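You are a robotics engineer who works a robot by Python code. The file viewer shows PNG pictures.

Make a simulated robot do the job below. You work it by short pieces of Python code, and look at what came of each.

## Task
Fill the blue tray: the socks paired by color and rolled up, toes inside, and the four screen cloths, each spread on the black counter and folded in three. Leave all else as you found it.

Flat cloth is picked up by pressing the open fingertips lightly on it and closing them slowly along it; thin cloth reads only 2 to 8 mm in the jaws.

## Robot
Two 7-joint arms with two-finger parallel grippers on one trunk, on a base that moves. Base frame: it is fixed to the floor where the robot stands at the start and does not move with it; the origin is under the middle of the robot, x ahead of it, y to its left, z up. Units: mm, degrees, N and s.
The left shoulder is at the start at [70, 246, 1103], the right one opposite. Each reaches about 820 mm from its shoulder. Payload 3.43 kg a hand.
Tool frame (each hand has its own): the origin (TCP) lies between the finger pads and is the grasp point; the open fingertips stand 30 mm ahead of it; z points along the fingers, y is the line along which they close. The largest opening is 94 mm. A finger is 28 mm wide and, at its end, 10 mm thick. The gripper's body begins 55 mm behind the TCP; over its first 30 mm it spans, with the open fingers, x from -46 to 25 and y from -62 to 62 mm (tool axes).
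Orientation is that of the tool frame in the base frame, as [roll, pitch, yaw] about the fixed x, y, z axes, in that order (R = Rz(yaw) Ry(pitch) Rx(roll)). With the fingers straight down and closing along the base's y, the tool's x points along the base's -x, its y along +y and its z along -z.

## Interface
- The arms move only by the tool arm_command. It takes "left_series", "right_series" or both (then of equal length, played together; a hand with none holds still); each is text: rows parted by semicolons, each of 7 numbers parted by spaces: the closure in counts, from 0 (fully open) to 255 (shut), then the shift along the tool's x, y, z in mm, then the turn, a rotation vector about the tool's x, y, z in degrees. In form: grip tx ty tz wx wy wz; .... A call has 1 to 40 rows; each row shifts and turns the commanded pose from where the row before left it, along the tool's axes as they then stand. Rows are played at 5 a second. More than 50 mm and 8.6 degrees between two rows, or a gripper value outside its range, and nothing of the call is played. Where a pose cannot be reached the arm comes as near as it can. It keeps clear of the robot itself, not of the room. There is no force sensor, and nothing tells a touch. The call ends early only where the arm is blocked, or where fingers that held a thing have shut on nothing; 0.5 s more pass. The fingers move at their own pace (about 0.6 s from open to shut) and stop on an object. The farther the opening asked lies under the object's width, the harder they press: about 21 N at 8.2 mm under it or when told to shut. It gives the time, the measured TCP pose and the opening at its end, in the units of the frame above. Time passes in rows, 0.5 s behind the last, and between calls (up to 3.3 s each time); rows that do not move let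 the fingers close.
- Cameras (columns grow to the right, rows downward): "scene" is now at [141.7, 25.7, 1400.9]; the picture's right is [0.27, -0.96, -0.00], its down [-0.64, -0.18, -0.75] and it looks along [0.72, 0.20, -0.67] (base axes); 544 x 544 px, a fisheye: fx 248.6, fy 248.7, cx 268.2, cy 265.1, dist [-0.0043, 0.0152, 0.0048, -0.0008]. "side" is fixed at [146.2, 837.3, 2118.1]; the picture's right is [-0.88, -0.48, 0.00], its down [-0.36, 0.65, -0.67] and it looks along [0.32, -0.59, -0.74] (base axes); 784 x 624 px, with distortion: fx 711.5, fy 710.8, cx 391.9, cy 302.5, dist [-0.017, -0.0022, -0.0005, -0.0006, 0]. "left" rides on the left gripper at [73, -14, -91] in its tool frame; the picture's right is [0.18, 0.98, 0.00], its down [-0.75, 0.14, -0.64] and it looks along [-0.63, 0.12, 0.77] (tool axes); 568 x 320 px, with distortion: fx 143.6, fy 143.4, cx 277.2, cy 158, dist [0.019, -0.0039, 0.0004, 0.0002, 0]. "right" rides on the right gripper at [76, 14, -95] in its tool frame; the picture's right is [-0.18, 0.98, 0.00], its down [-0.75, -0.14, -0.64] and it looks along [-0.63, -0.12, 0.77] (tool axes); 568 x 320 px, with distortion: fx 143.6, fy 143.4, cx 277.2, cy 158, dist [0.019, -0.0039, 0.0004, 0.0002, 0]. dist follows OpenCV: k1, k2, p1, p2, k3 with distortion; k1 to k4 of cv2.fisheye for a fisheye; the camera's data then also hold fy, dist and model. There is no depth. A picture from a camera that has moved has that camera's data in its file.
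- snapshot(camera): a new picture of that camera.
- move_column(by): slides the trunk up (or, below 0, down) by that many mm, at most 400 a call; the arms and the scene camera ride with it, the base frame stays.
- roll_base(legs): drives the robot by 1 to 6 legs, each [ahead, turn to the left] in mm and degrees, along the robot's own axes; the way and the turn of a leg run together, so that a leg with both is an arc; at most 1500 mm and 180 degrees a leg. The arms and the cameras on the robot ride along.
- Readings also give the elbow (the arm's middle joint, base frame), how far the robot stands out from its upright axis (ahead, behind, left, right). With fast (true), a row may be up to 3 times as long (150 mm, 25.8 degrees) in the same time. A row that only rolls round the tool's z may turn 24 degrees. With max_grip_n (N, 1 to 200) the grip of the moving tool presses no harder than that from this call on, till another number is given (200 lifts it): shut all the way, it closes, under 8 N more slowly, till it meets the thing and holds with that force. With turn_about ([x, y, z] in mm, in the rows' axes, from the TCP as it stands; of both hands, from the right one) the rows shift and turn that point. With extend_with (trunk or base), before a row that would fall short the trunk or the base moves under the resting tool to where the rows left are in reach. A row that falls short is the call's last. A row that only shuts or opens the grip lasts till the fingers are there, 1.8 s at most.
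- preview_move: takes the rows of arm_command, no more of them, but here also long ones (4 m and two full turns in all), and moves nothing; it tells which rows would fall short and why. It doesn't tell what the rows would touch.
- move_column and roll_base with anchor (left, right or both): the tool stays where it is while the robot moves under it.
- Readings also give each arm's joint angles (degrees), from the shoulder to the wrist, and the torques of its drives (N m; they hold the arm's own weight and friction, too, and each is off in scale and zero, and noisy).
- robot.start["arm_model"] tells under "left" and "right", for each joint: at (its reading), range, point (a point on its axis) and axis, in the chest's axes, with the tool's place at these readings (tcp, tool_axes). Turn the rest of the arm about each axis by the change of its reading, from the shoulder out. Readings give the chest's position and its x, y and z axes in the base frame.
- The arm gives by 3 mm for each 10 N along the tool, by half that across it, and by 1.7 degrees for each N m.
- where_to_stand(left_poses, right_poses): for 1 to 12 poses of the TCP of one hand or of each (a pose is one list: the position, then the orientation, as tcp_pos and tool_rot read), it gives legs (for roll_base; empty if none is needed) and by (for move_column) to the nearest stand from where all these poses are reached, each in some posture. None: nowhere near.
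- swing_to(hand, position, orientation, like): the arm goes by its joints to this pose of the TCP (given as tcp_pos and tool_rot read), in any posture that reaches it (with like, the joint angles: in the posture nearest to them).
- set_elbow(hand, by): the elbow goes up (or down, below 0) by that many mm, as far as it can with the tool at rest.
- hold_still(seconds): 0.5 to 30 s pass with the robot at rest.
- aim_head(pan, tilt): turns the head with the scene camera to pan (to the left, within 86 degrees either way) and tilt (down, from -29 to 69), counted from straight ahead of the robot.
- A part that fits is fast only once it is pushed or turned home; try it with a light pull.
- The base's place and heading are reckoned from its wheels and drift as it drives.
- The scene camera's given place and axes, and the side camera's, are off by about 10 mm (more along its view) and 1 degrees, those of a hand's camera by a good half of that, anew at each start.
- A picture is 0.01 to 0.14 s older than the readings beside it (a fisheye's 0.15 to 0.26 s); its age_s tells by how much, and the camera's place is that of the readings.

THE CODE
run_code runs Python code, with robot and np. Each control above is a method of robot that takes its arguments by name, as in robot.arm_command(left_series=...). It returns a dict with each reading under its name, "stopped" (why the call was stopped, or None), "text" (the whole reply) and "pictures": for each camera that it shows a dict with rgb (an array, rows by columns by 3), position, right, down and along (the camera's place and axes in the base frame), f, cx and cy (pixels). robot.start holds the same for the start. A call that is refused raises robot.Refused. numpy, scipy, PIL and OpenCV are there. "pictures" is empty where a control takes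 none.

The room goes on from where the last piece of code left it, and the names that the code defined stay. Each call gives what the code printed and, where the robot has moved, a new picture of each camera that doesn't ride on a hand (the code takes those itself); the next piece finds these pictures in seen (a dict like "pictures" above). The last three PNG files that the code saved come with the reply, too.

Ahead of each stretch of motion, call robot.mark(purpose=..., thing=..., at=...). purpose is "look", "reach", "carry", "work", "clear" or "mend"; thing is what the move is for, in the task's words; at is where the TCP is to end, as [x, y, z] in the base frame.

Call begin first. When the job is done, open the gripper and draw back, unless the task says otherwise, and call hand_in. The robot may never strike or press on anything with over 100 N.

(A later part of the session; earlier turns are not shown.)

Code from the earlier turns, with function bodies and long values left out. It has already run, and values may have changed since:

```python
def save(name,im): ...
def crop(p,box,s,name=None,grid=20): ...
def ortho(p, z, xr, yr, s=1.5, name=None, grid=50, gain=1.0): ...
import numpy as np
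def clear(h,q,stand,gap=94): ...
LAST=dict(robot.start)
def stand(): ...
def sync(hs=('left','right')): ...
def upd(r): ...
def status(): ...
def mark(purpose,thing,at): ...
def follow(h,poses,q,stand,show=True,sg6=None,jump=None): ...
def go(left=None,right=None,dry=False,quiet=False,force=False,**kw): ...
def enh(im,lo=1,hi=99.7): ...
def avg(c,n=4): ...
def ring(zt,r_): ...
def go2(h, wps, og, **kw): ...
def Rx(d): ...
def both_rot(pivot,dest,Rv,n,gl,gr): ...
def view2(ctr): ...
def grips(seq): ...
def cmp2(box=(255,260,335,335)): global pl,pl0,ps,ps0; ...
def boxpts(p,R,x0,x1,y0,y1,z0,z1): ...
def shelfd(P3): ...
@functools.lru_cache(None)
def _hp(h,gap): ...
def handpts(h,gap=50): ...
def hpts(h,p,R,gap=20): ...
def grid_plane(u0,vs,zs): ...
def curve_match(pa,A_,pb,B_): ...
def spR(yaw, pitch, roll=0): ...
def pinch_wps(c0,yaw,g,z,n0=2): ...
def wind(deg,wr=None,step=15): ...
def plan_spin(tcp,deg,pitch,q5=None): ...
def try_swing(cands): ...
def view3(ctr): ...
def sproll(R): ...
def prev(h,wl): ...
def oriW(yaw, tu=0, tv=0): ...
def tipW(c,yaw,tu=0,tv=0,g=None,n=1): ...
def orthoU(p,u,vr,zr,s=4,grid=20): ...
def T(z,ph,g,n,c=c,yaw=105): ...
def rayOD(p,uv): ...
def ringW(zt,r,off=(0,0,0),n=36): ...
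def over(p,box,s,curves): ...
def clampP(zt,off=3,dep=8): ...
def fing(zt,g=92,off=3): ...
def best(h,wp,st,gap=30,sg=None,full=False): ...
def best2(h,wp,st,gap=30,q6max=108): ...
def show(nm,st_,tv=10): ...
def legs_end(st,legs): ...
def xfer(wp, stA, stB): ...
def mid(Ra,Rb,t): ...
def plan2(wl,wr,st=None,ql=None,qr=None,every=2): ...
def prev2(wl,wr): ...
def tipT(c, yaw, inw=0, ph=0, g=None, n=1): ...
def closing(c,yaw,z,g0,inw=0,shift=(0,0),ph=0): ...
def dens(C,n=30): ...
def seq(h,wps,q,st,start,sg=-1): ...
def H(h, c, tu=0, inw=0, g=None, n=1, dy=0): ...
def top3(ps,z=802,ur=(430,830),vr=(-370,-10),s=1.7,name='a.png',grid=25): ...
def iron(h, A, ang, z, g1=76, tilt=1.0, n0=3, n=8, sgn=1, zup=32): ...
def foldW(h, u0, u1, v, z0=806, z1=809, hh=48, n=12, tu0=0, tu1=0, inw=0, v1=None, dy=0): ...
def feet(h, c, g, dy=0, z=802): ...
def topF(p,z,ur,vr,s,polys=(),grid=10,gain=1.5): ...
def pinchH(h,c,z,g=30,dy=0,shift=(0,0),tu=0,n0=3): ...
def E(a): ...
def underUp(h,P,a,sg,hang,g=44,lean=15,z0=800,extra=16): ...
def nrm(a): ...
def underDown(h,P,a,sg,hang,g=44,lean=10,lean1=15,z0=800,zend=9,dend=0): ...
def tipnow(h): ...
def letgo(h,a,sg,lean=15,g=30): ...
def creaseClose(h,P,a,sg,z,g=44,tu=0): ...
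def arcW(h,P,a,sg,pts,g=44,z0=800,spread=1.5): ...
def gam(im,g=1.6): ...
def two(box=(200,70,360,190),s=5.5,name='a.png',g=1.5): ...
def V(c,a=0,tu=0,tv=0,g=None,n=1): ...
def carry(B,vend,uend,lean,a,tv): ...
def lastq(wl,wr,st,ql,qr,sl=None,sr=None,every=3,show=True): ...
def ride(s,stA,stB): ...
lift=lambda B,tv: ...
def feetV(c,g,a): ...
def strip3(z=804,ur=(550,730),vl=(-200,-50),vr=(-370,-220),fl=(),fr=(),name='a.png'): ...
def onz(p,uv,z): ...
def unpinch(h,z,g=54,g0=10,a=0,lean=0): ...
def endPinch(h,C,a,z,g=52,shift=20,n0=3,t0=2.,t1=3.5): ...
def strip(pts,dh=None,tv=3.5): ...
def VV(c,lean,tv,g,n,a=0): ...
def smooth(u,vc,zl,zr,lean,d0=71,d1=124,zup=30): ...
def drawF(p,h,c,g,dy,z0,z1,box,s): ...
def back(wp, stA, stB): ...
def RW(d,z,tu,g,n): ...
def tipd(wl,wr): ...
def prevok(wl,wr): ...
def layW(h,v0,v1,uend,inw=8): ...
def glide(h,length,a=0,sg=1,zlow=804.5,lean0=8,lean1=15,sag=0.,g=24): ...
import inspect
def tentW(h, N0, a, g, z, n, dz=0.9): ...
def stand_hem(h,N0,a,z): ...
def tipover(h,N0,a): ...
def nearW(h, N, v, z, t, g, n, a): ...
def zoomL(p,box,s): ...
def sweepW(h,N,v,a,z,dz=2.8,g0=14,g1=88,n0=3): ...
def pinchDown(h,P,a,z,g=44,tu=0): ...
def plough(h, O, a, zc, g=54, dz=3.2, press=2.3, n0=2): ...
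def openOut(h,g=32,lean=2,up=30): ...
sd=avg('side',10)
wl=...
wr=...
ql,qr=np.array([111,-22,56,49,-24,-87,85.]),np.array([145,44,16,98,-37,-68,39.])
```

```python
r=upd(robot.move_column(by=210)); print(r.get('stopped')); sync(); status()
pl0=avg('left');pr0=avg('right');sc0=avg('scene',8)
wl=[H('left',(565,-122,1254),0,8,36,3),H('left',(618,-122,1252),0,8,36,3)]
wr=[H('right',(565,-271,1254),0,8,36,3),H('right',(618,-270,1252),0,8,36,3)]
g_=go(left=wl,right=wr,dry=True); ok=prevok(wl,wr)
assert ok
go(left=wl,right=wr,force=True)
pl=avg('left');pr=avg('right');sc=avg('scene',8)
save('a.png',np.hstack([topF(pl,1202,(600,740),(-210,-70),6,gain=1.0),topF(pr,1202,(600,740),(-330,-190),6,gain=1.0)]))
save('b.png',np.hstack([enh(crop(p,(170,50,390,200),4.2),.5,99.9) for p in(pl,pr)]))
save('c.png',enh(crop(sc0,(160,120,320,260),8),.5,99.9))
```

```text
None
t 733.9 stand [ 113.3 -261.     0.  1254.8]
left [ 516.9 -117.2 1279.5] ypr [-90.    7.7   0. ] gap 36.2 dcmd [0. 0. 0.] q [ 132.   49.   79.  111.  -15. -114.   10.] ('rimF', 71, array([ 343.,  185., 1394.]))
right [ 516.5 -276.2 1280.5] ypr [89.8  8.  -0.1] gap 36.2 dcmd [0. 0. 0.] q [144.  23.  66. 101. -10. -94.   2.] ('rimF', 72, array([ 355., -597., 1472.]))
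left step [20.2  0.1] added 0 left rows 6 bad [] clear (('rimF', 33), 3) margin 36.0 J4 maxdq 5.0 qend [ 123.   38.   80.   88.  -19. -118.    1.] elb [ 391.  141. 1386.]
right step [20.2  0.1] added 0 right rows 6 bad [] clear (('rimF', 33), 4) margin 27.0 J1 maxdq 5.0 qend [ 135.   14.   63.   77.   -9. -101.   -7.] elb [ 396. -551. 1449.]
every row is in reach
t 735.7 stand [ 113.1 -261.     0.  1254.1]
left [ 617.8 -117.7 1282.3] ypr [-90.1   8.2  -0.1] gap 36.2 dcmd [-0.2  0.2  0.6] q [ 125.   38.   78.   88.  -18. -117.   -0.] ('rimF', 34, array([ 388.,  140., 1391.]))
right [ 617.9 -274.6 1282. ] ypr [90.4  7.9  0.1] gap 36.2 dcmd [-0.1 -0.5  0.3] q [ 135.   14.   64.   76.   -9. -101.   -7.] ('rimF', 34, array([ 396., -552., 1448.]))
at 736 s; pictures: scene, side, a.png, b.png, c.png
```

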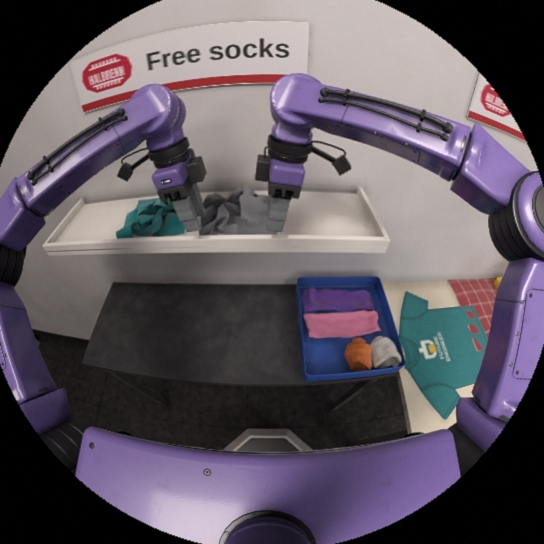

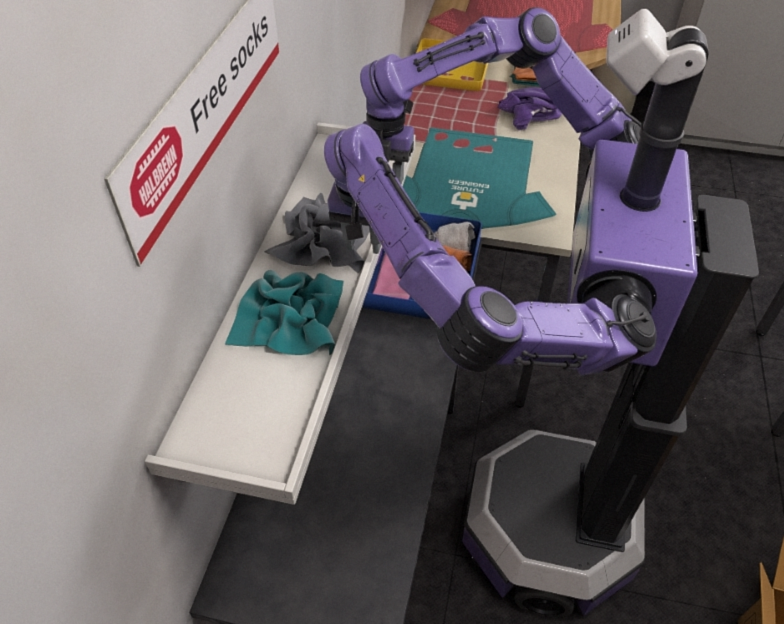

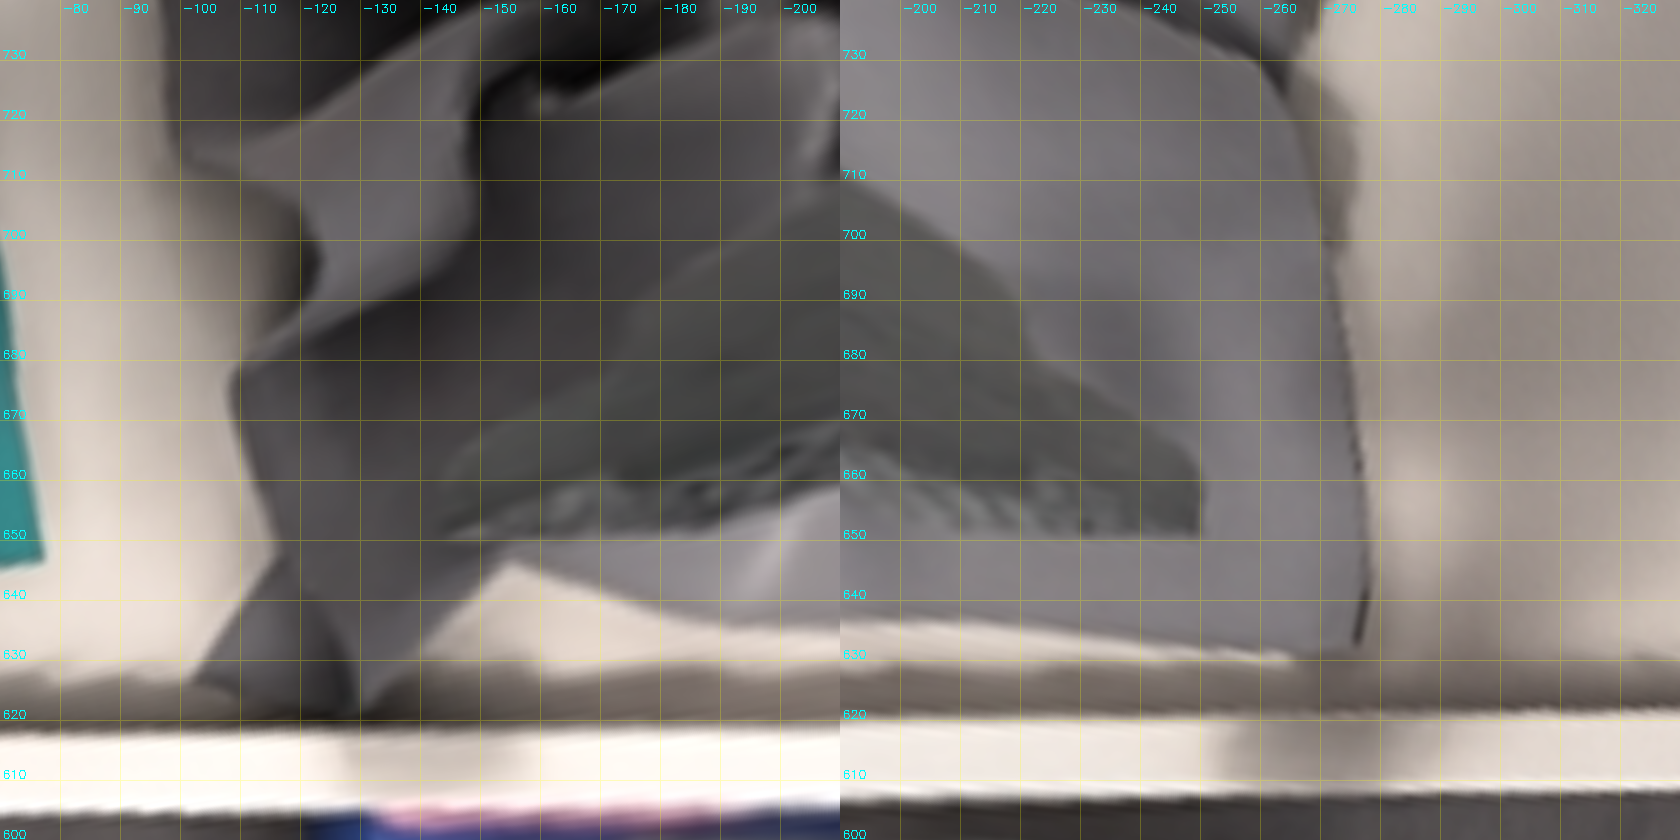

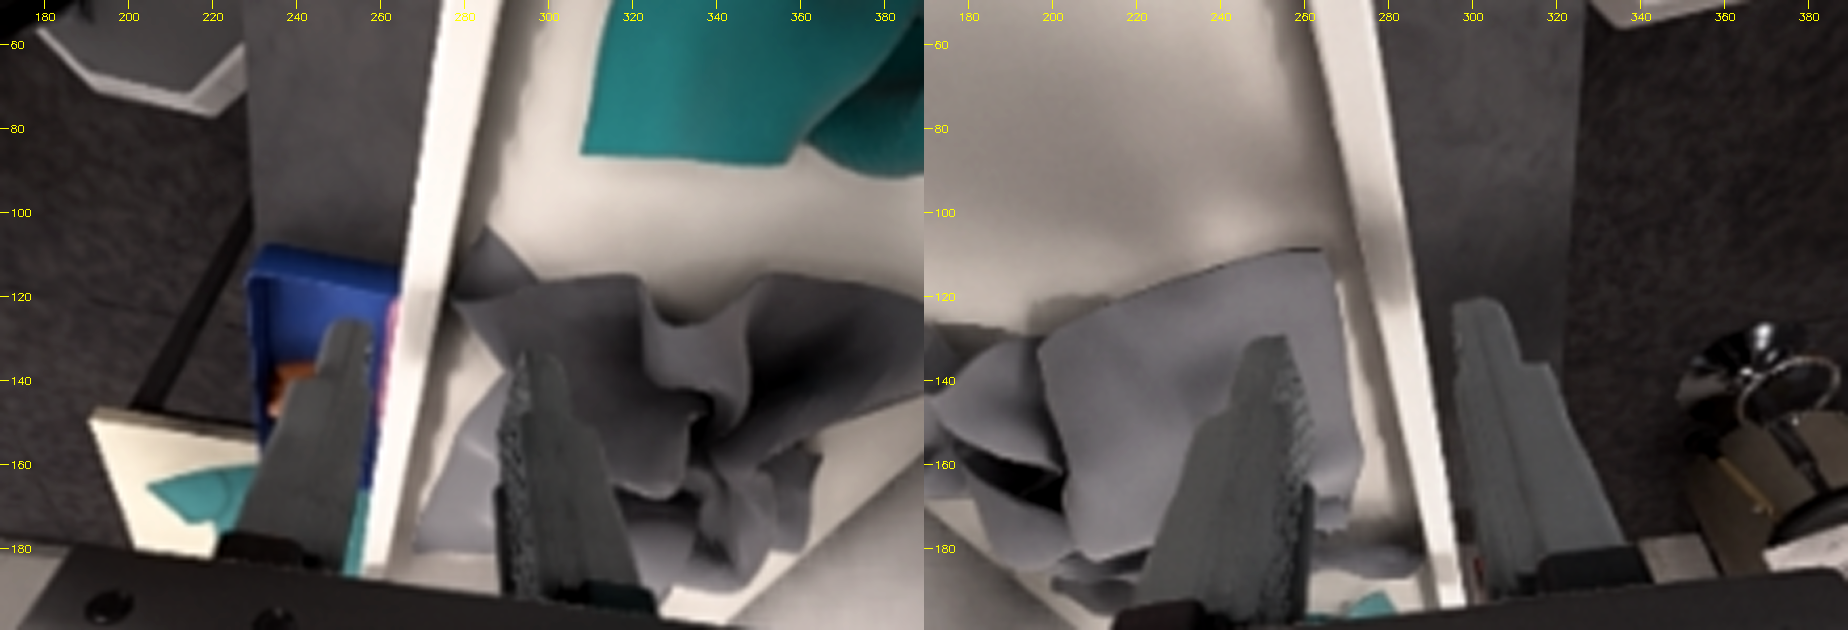

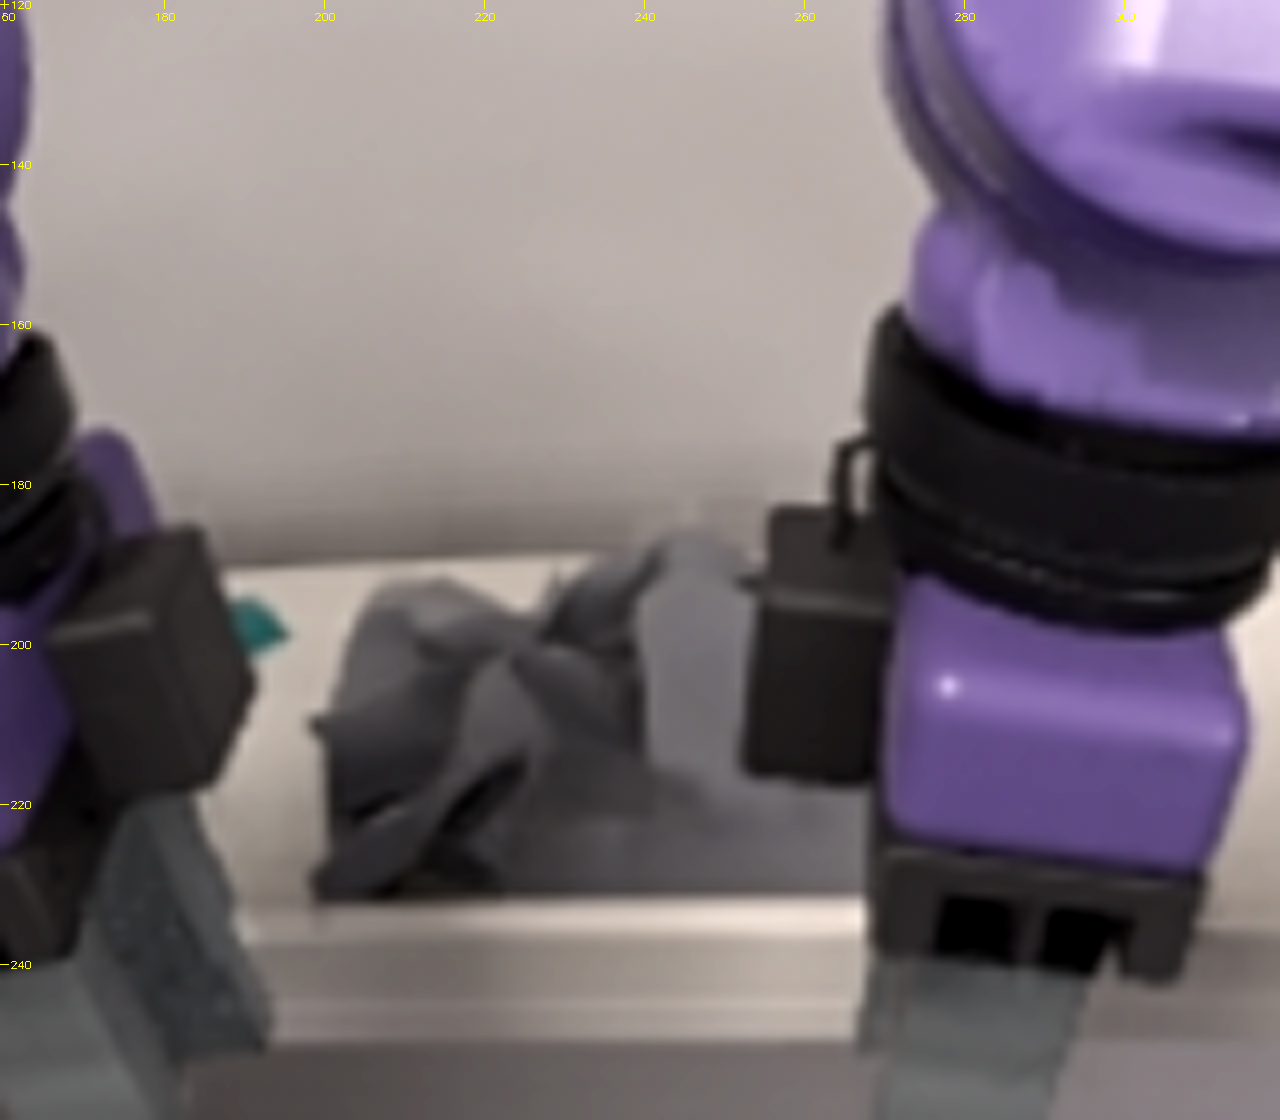

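```python
pl=avg('left',10);pr=avg('right',10);sd=avg('side',8)
def zz(p,box,s,g=1.6): return gam(enh(crop(p,box,s,grid=10),.5,99.5),g)
save('a.png',zz(pl,(265,92,345,160),14))
save('b.png',np.hstack([zz(pl0,(300,95,400,175),9),zz(sd,(330,235,380,285),14.4)]))
save('c.png',np.hstack([zz(pr,(225,150,305,200),12),zz(sc0,(190,200,240,240),15)]))
```

```text
at 736 s; pictures: a.png, b.png, c.png
```

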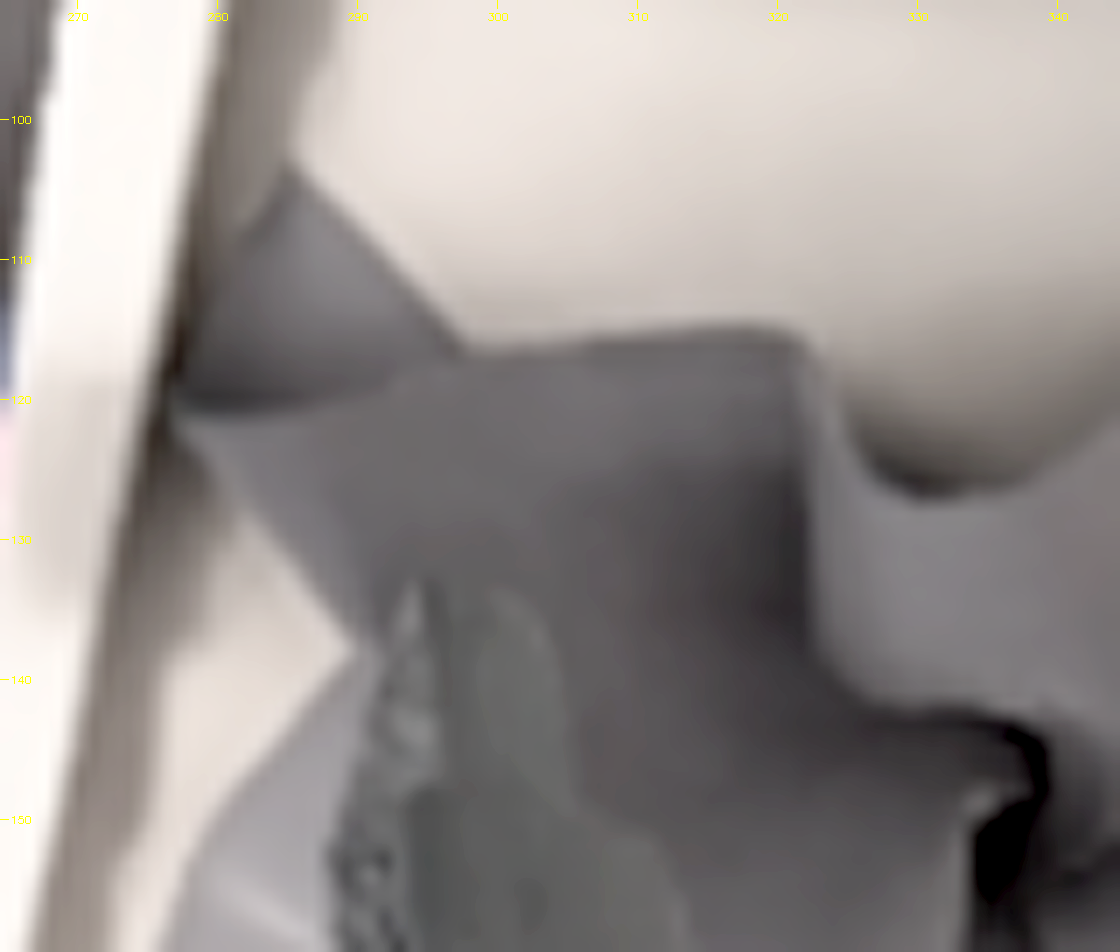

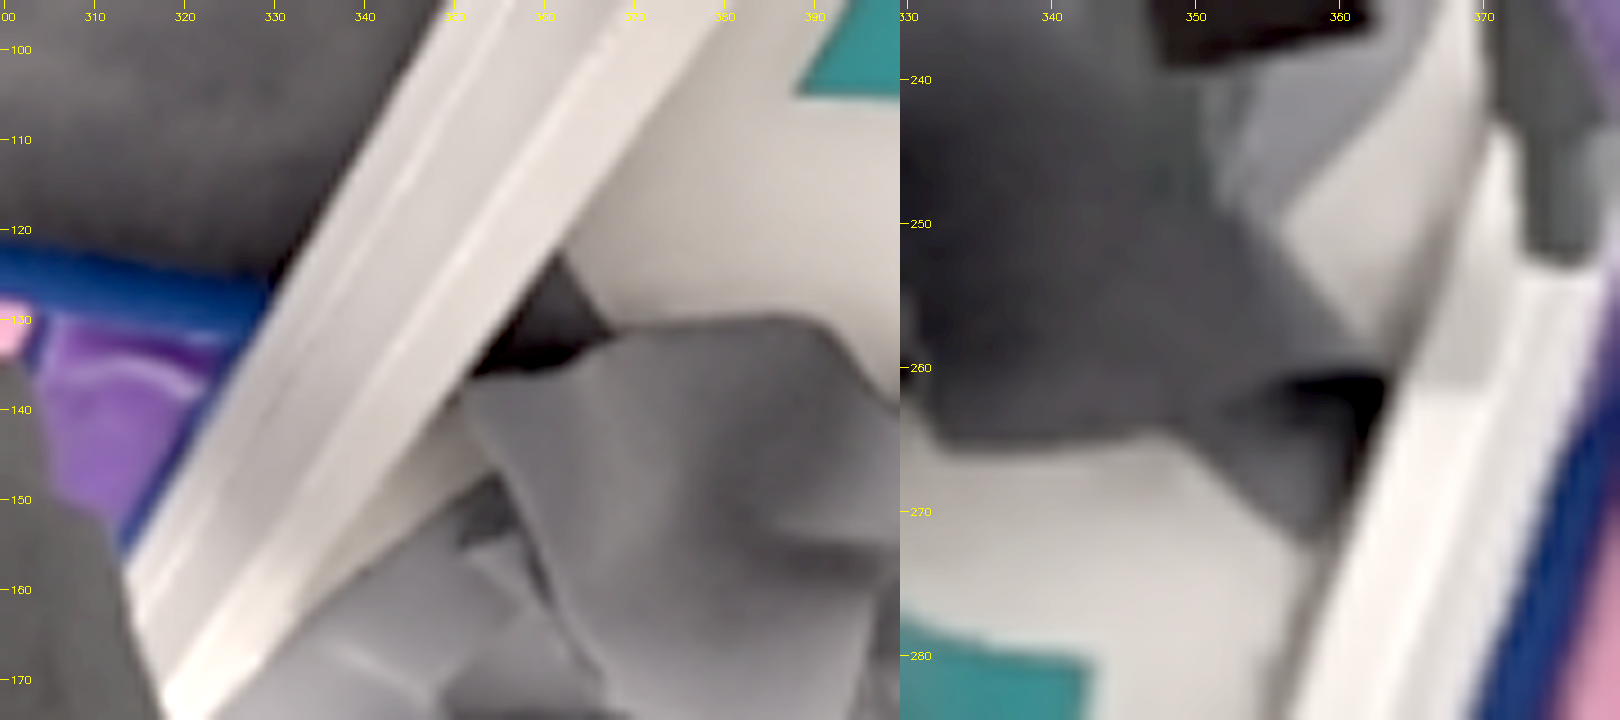

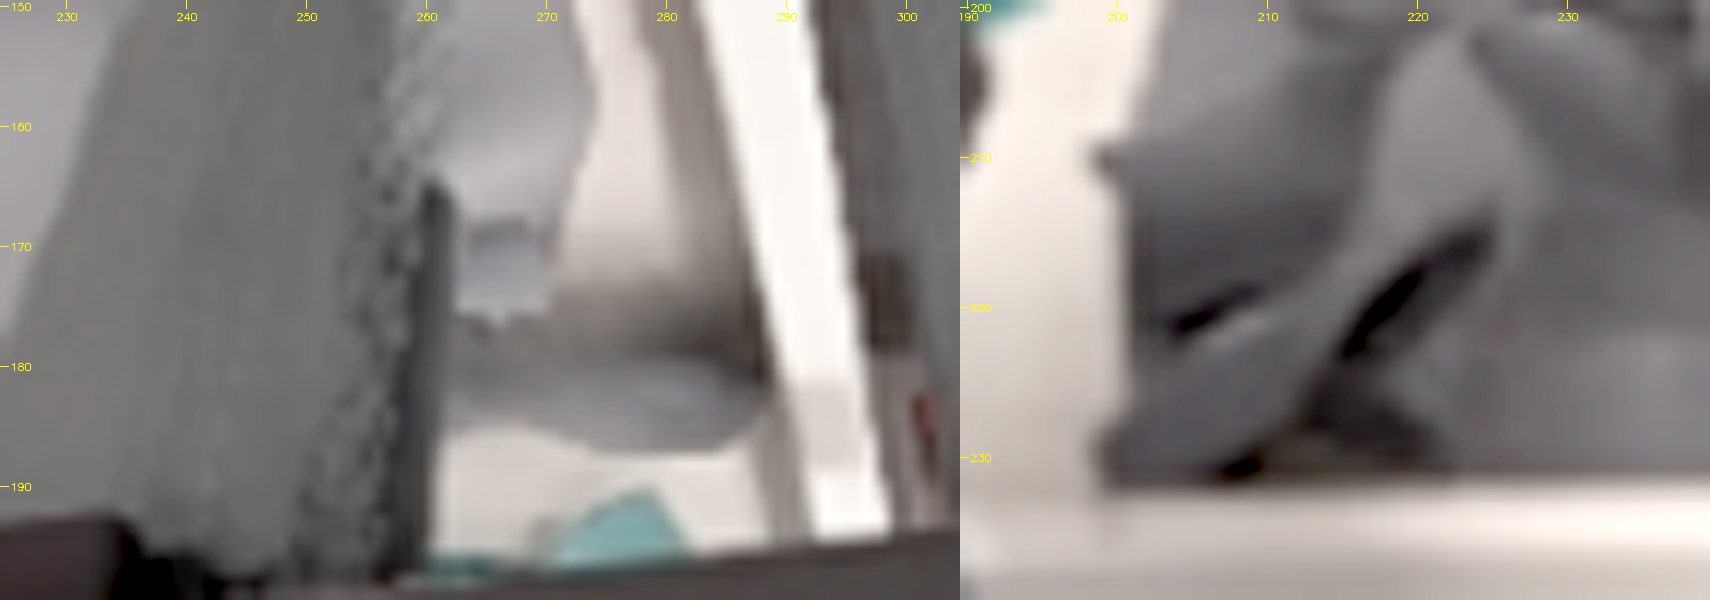

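```python
save('a.png',gam(enh(ortho(pr,1202,(620,840),(-320,-150),s=5,grid=10),.5,99.5),1.2))
save('b.png',gam(enh(ortho(pl,1202,(610,840),(-230,130),s=4,grid=20),.5,99.5),1.3))
save('c.png',np.hstack([zz(pr,(130,105,230,205),8,1.2),zz(sd,(275,185,335,245),13.34,1.2)[:800]]))
```

```text
at 736 s; pictures: a.png, b.png, c.png
```

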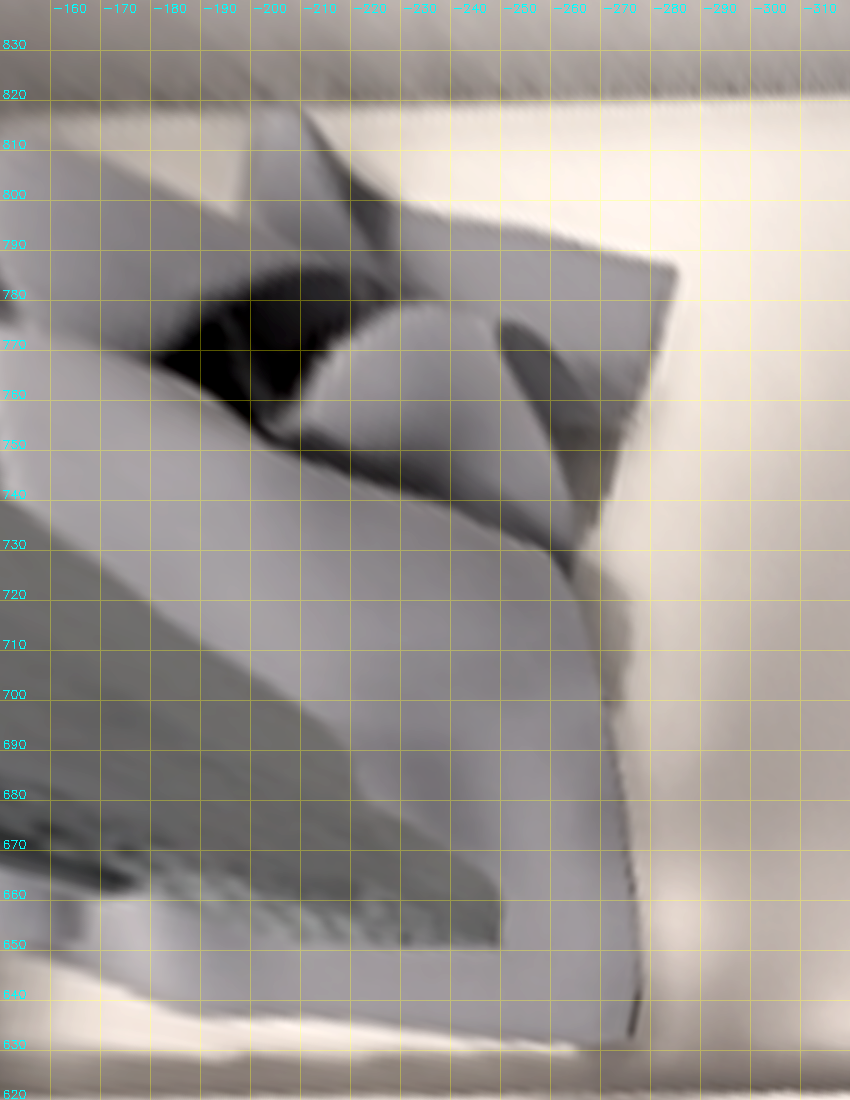

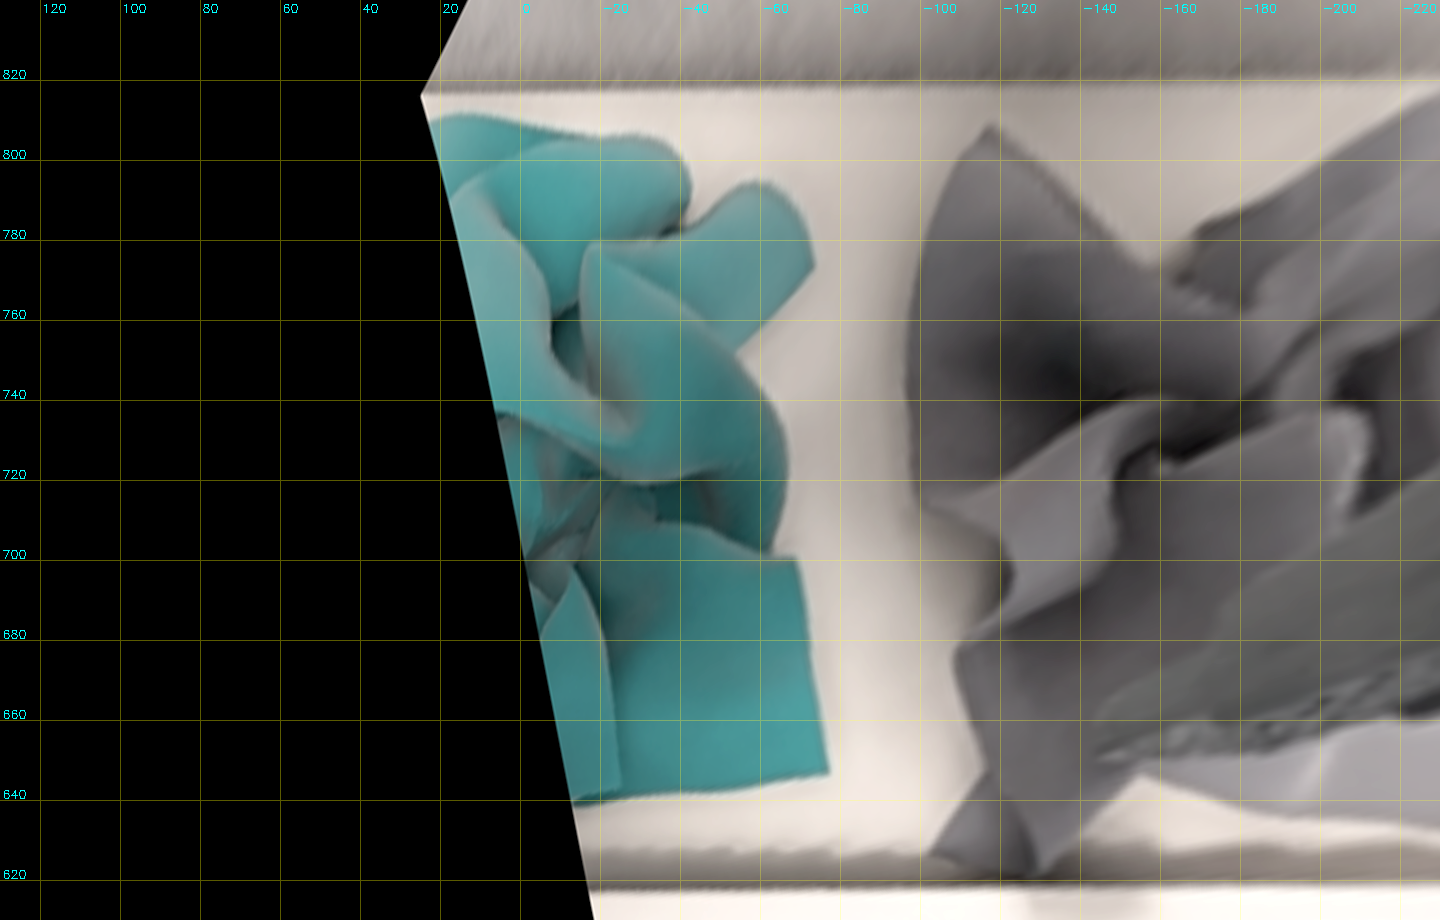

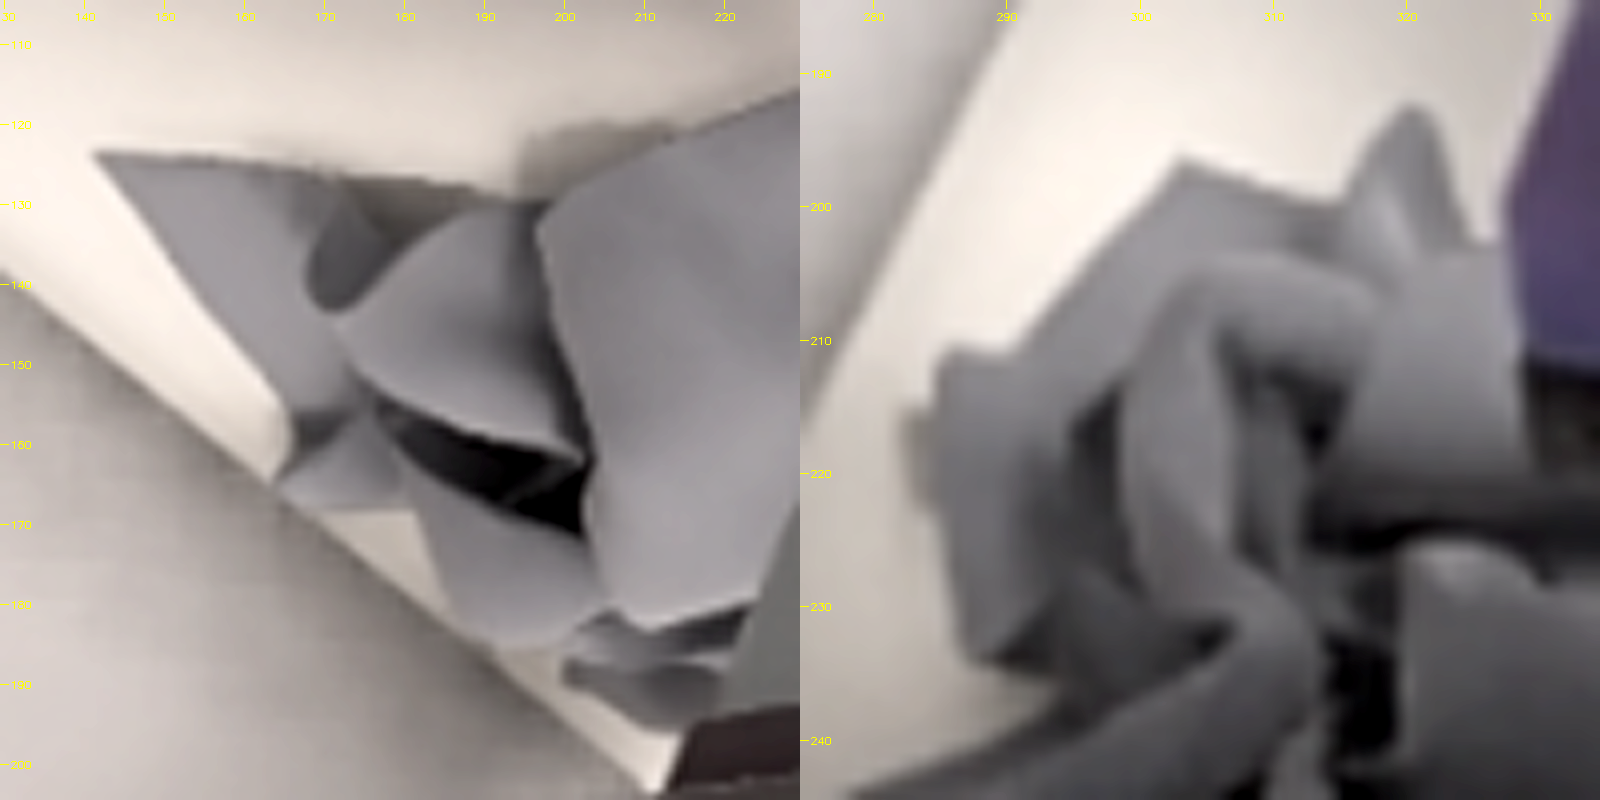

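```python
import types,linecache
fs=[(v.__code__.co_filename,k) for k,v in globals().items() if isinstance(v,types.FunctionType) and v.__code__.co_filename.startswith('code')]
fs.sort(key=lambda x:int(x[0][4:]) if x[0][4:].isdigit() else 0); print(fs[-75:])
ks=[k for k in linecache.cache if k.startswith('code')]; print(len(ks),ks[:3],ks[-3:])
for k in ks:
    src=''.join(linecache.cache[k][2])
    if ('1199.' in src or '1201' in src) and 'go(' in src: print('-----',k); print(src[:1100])
```

```text
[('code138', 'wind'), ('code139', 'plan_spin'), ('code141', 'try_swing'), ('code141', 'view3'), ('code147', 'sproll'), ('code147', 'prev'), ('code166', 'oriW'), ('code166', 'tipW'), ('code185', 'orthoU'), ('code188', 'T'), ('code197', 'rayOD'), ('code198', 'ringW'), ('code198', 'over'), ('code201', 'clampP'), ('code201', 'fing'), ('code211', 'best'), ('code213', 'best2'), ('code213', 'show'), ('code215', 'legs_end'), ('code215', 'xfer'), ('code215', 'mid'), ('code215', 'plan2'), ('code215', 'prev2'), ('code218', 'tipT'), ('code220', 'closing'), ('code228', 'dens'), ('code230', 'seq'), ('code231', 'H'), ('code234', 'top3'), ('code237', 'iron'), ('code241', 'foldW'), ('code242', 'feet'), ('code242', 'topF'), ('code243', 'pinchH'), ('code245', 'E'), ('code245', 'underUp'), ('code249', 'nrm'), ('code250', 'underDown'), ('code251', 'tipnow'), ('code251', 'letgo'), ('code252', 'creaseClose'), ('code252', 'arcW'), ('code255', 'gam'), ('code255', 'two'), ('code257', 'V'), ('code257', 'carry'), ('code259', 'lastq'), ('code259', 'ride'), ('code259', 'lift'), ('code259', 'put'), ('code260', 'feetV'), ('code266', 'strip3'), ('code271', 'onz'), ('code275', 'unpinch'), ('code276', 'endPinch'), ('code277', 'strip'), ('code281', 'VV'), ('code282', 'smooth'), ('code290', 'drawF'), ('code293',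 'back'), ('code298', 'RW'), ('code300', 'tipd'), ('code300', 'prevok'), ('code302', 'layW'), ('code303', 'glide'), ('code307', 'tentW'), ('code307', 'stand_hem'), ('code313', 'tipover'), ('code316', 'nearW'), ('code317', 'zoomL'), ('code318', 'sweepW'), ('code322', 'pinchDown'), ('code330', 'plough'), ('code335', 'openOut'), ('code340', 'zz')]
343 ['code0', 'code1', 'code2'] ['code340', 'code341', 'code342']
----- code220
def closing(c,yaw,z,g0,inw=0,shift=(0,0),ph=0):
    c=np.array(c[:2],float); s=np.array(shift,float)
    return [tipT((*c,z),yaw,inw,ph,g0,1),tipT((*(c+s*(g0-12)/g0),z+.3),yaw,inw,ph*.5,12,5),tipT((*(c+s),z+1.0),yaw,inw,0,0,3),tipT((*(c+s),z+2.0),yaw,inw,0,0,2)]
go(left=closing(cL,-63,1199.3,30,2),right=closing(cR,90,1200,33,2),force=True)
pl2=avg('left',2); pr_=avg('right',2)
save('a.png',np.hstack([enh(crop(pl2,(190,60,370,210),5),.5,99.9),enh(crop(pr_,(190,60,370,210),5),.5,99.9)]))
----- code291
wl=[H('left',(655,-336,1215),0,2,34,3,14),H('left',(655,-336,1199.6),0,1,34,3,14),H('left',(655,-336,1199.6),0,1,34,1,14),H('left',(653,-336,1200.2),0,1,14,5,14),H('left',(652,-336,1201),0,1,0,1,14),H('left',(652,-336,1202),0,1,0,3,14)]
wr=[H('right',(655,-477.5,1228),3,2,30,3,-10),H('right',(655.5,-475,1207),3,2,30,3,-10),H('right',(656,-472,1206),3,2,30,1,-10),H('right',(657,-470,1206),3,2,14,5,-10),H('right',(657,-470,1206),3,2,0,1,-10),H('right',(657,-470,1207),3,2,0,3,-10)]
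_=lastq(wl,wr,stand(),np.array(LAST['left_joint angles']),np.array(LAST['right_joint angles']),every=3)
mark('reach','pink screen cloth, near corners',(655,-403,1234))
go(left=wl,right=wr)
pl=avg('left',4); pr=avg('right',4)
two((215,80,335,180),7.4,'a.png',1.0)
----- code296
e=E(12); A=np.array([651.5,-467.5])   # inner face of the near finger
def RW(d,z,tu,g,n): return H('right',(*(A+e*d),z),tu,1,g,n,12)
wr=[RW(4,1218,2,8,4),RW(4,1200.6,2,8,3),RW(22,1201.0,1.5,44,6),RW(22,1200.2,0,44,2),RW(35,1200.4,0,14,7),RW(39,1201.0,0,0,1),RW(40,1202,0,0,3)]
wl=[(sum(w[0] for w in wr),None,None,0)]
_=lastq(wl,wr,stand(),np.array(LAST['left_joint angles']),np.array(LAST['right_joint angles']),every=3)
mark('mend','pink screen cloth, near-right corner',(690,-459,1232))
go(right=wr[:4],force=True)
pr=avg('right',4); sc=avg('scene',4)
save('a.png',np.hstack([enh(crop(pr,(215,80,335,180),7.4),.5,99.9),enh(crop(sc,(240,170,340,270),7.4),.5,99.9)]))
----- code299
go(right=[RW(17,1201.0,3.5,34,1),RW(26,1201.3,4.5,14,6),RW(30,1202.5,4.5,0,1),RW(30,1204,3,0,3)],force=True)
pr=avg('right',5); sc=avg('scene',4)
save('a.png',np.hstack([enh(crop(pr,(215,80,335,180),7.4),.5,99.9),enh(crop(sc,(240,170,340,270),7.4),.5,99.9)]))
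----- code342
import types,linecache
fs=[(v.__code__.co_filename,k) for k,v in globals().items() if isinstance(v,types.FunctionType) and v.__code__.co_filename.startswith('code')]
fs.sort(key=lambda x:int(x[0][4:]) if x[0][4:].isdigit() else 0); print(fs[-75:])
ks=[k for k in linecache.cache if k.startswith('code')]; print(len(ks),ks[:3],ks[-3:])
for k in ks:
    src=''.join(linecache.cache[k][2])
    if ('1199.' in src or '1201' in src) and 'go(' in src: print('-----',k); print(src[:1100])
at 736 s; pictures: none, as the robot has not moved
```

```python
def shelfPinch(h,N,a,z,g=36,tu=1.5,inw=1,n0=3):
    # N: near finger's inner face; far finger stays put
    e=E(a); N=np.array(N,float); W=lambda d,zz_,t,gg,n:H(h,(*(N+e*d),zz_),t,inw,gg,n,a)
    return [W(g/2,z+22,tu,g,n0),W(g/2,z,tu,g,3),W(g/2,z,tu,g,1),W(g-9,z+.3,tu+1,14,6),W(g-5,z+1.3,tu+1.5,0,1),W(g-4,z+2.8,tu+1,0,3)]
wr=shelfPinch('right',(637.5,-258),-2,1200.7)
wl=[H('left',(660,-112,1232),0,1,6,3),H('left',(665,-110,1208),0,-1,0,3),H('left',(666,-110,1199.8),0,-1,0,2),H('left',(690,-98,1199.8),0,-1,0,5),H('left',(690,-99,1212),0,0,6,1),H('left',(662,-106,1240),0,2,30,3)]
_=lastq(wl,wr,stand(),np.array(LAST['left_joint angles']),np.array(LAST['right_joint angles']),every=2)
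ok=prevok(wl,wr)
```

```text
0 [ 631. -116. 1277.] (array([ 125,   35,   76,   84,  -19, -118,   -2]), ('rimF', 27)) | [ 630. -269. 1274.] (array([ 134,   11,   62,   73,   -9, -102,   -7]), ('rimF', 25)) 72
2 [ 660. -111. 1262.] (array([ 122,   30,   75,   77,  -21, -121,   -3]), ('rimF', 29)) | [ 655. -259. 1253.] (array([ 130,    4,   61,   65,  -11, -105,   -6]), ('rimF', 7)) 39
4 [ 664. -111. 1245.] (array([ 121,   30,   74,   78,  -24, -119,   -4]), ('shelf', 25)) | [ 655. -259. 1235.] (array([ 129,    5,   60,   67,  -14, -102,   -6]), ('rimF', 6)) 36
6 [ 665. -111. 1233.] (array([ 120,   30,   74,   79,  -26, -118,   -4]), ('shelf', 12)) | [ 655. -259. 1231.] (array([ 129,    5,   60,   67,  -14, -101,   -6]), ('rimF', 6)) 33
8 [ 669. -109. 1230.] (array([ 119,   30,   74,   78,  -26, -118,   -5]), ('shelf', 9)) | [ 656. -259. 1231.] (array([ 129,    5,   60,   67,  -15, -101,   -7]), ('shelf', 10)) 35
10 [ 682. -103. 1230.] (array([ 118,   29,   74,   74,  -26, -119,   -7]), ('shelf', 9)) | [ 659. -259. 1231.] (array([ 129,    4,   59,   67,  -14, -100,   -7]), ('shelf', 10)) 43
12 [ 690.  -99. 1230.] (array([ 119,   28,   73,   72,  -26, -118,   -9]), ('shelf', 9)) | [ 663. -259. 1231.] (array([ 129,    4,   58,   66,  -14, -100,   -9]), ('shelf', 10)) 48
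14 [ 684. -101. 1253.] (array([ 122,   28,   72,   71,  -22, -119,   -9]), ('shelf', 33)) | [ 668. -260. 1233.] (array([ 130,    3,   57,   64,  -13, -100,  -10]), ('shelf', 12)) 51
16 [ 662. -105. 1270.] (array([ 125,   30,   73,   76,  -19, -120,   -6]), ('rimF', 27)) | [ 668. -260. 1233.] (array([ 130,    2,   56,   64,  -11, -100,  -10]), ('shelf', 13)) 52
every row is in reach
at 736 s; pictures: scene, side
```

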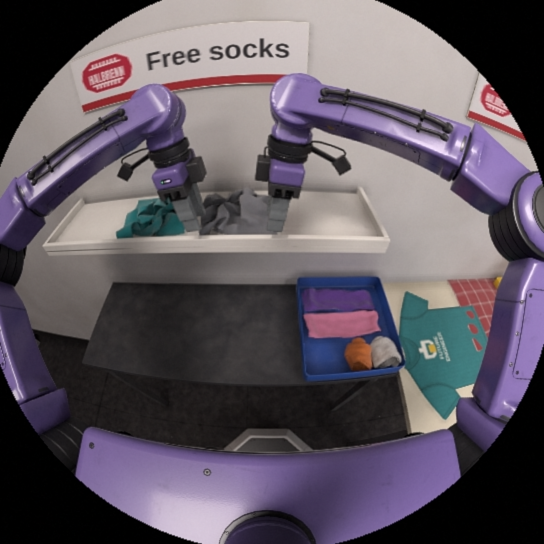

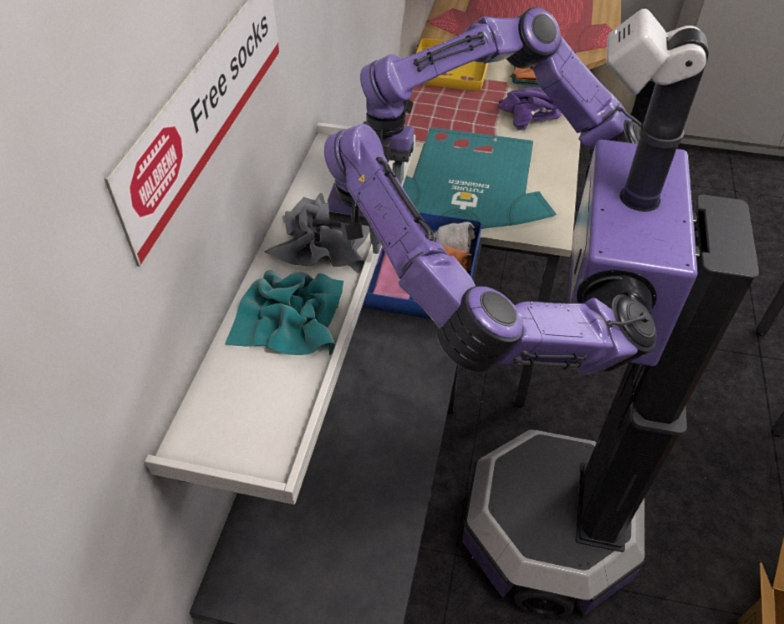

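```python
wr[0]=H('right',(*(np.array([637.5,-258])+E(-2)*18),1229),1.5,1,36,3,-2)
go(left=wl,right=wr,force=True)
pl=avg('left',6);pr=avg('right',4);sd=avg('side',4)
save('a.png',gam(enh(ortho(pl,1202,(610,750),(-200,-50),s=7,grid=10),.5,99.5),1.4))
save('b.png',np.hstack([zz(pl,(215,80,335,180),7.4,1.4),zz(pr,(215,80,335,180),7.4,1.2)]))
save('c.png',zz(sd,(290,200,390,290),10,1.4))
```

```text
t 739.7 stand [ 113.7 -260.9    0.  1255. ]
left [ 662.3 -105.  1271.3] ypr [-90.2   1.9  -0.1] gap 30.0 dcmd [ 0.3 -0.1  1.3] q [ 123.   31.   76.   76.  -20. -122.   -4.] ('rimF', 28, array([ 409.,  110., 1391.]))
right [ 668.9 -259.3 1233.8] ypr [88.3  0.9 -2.3] gap 1.9 dcmd [0.7 0.3 0.3] q [ 128.    4.   60.   64.  -14. -102.   -8.] ('shelf', 13, array([ 423., -499., 1421.]))
at 740 s; pictures: scene, side, a.png, b.png, c.png
```

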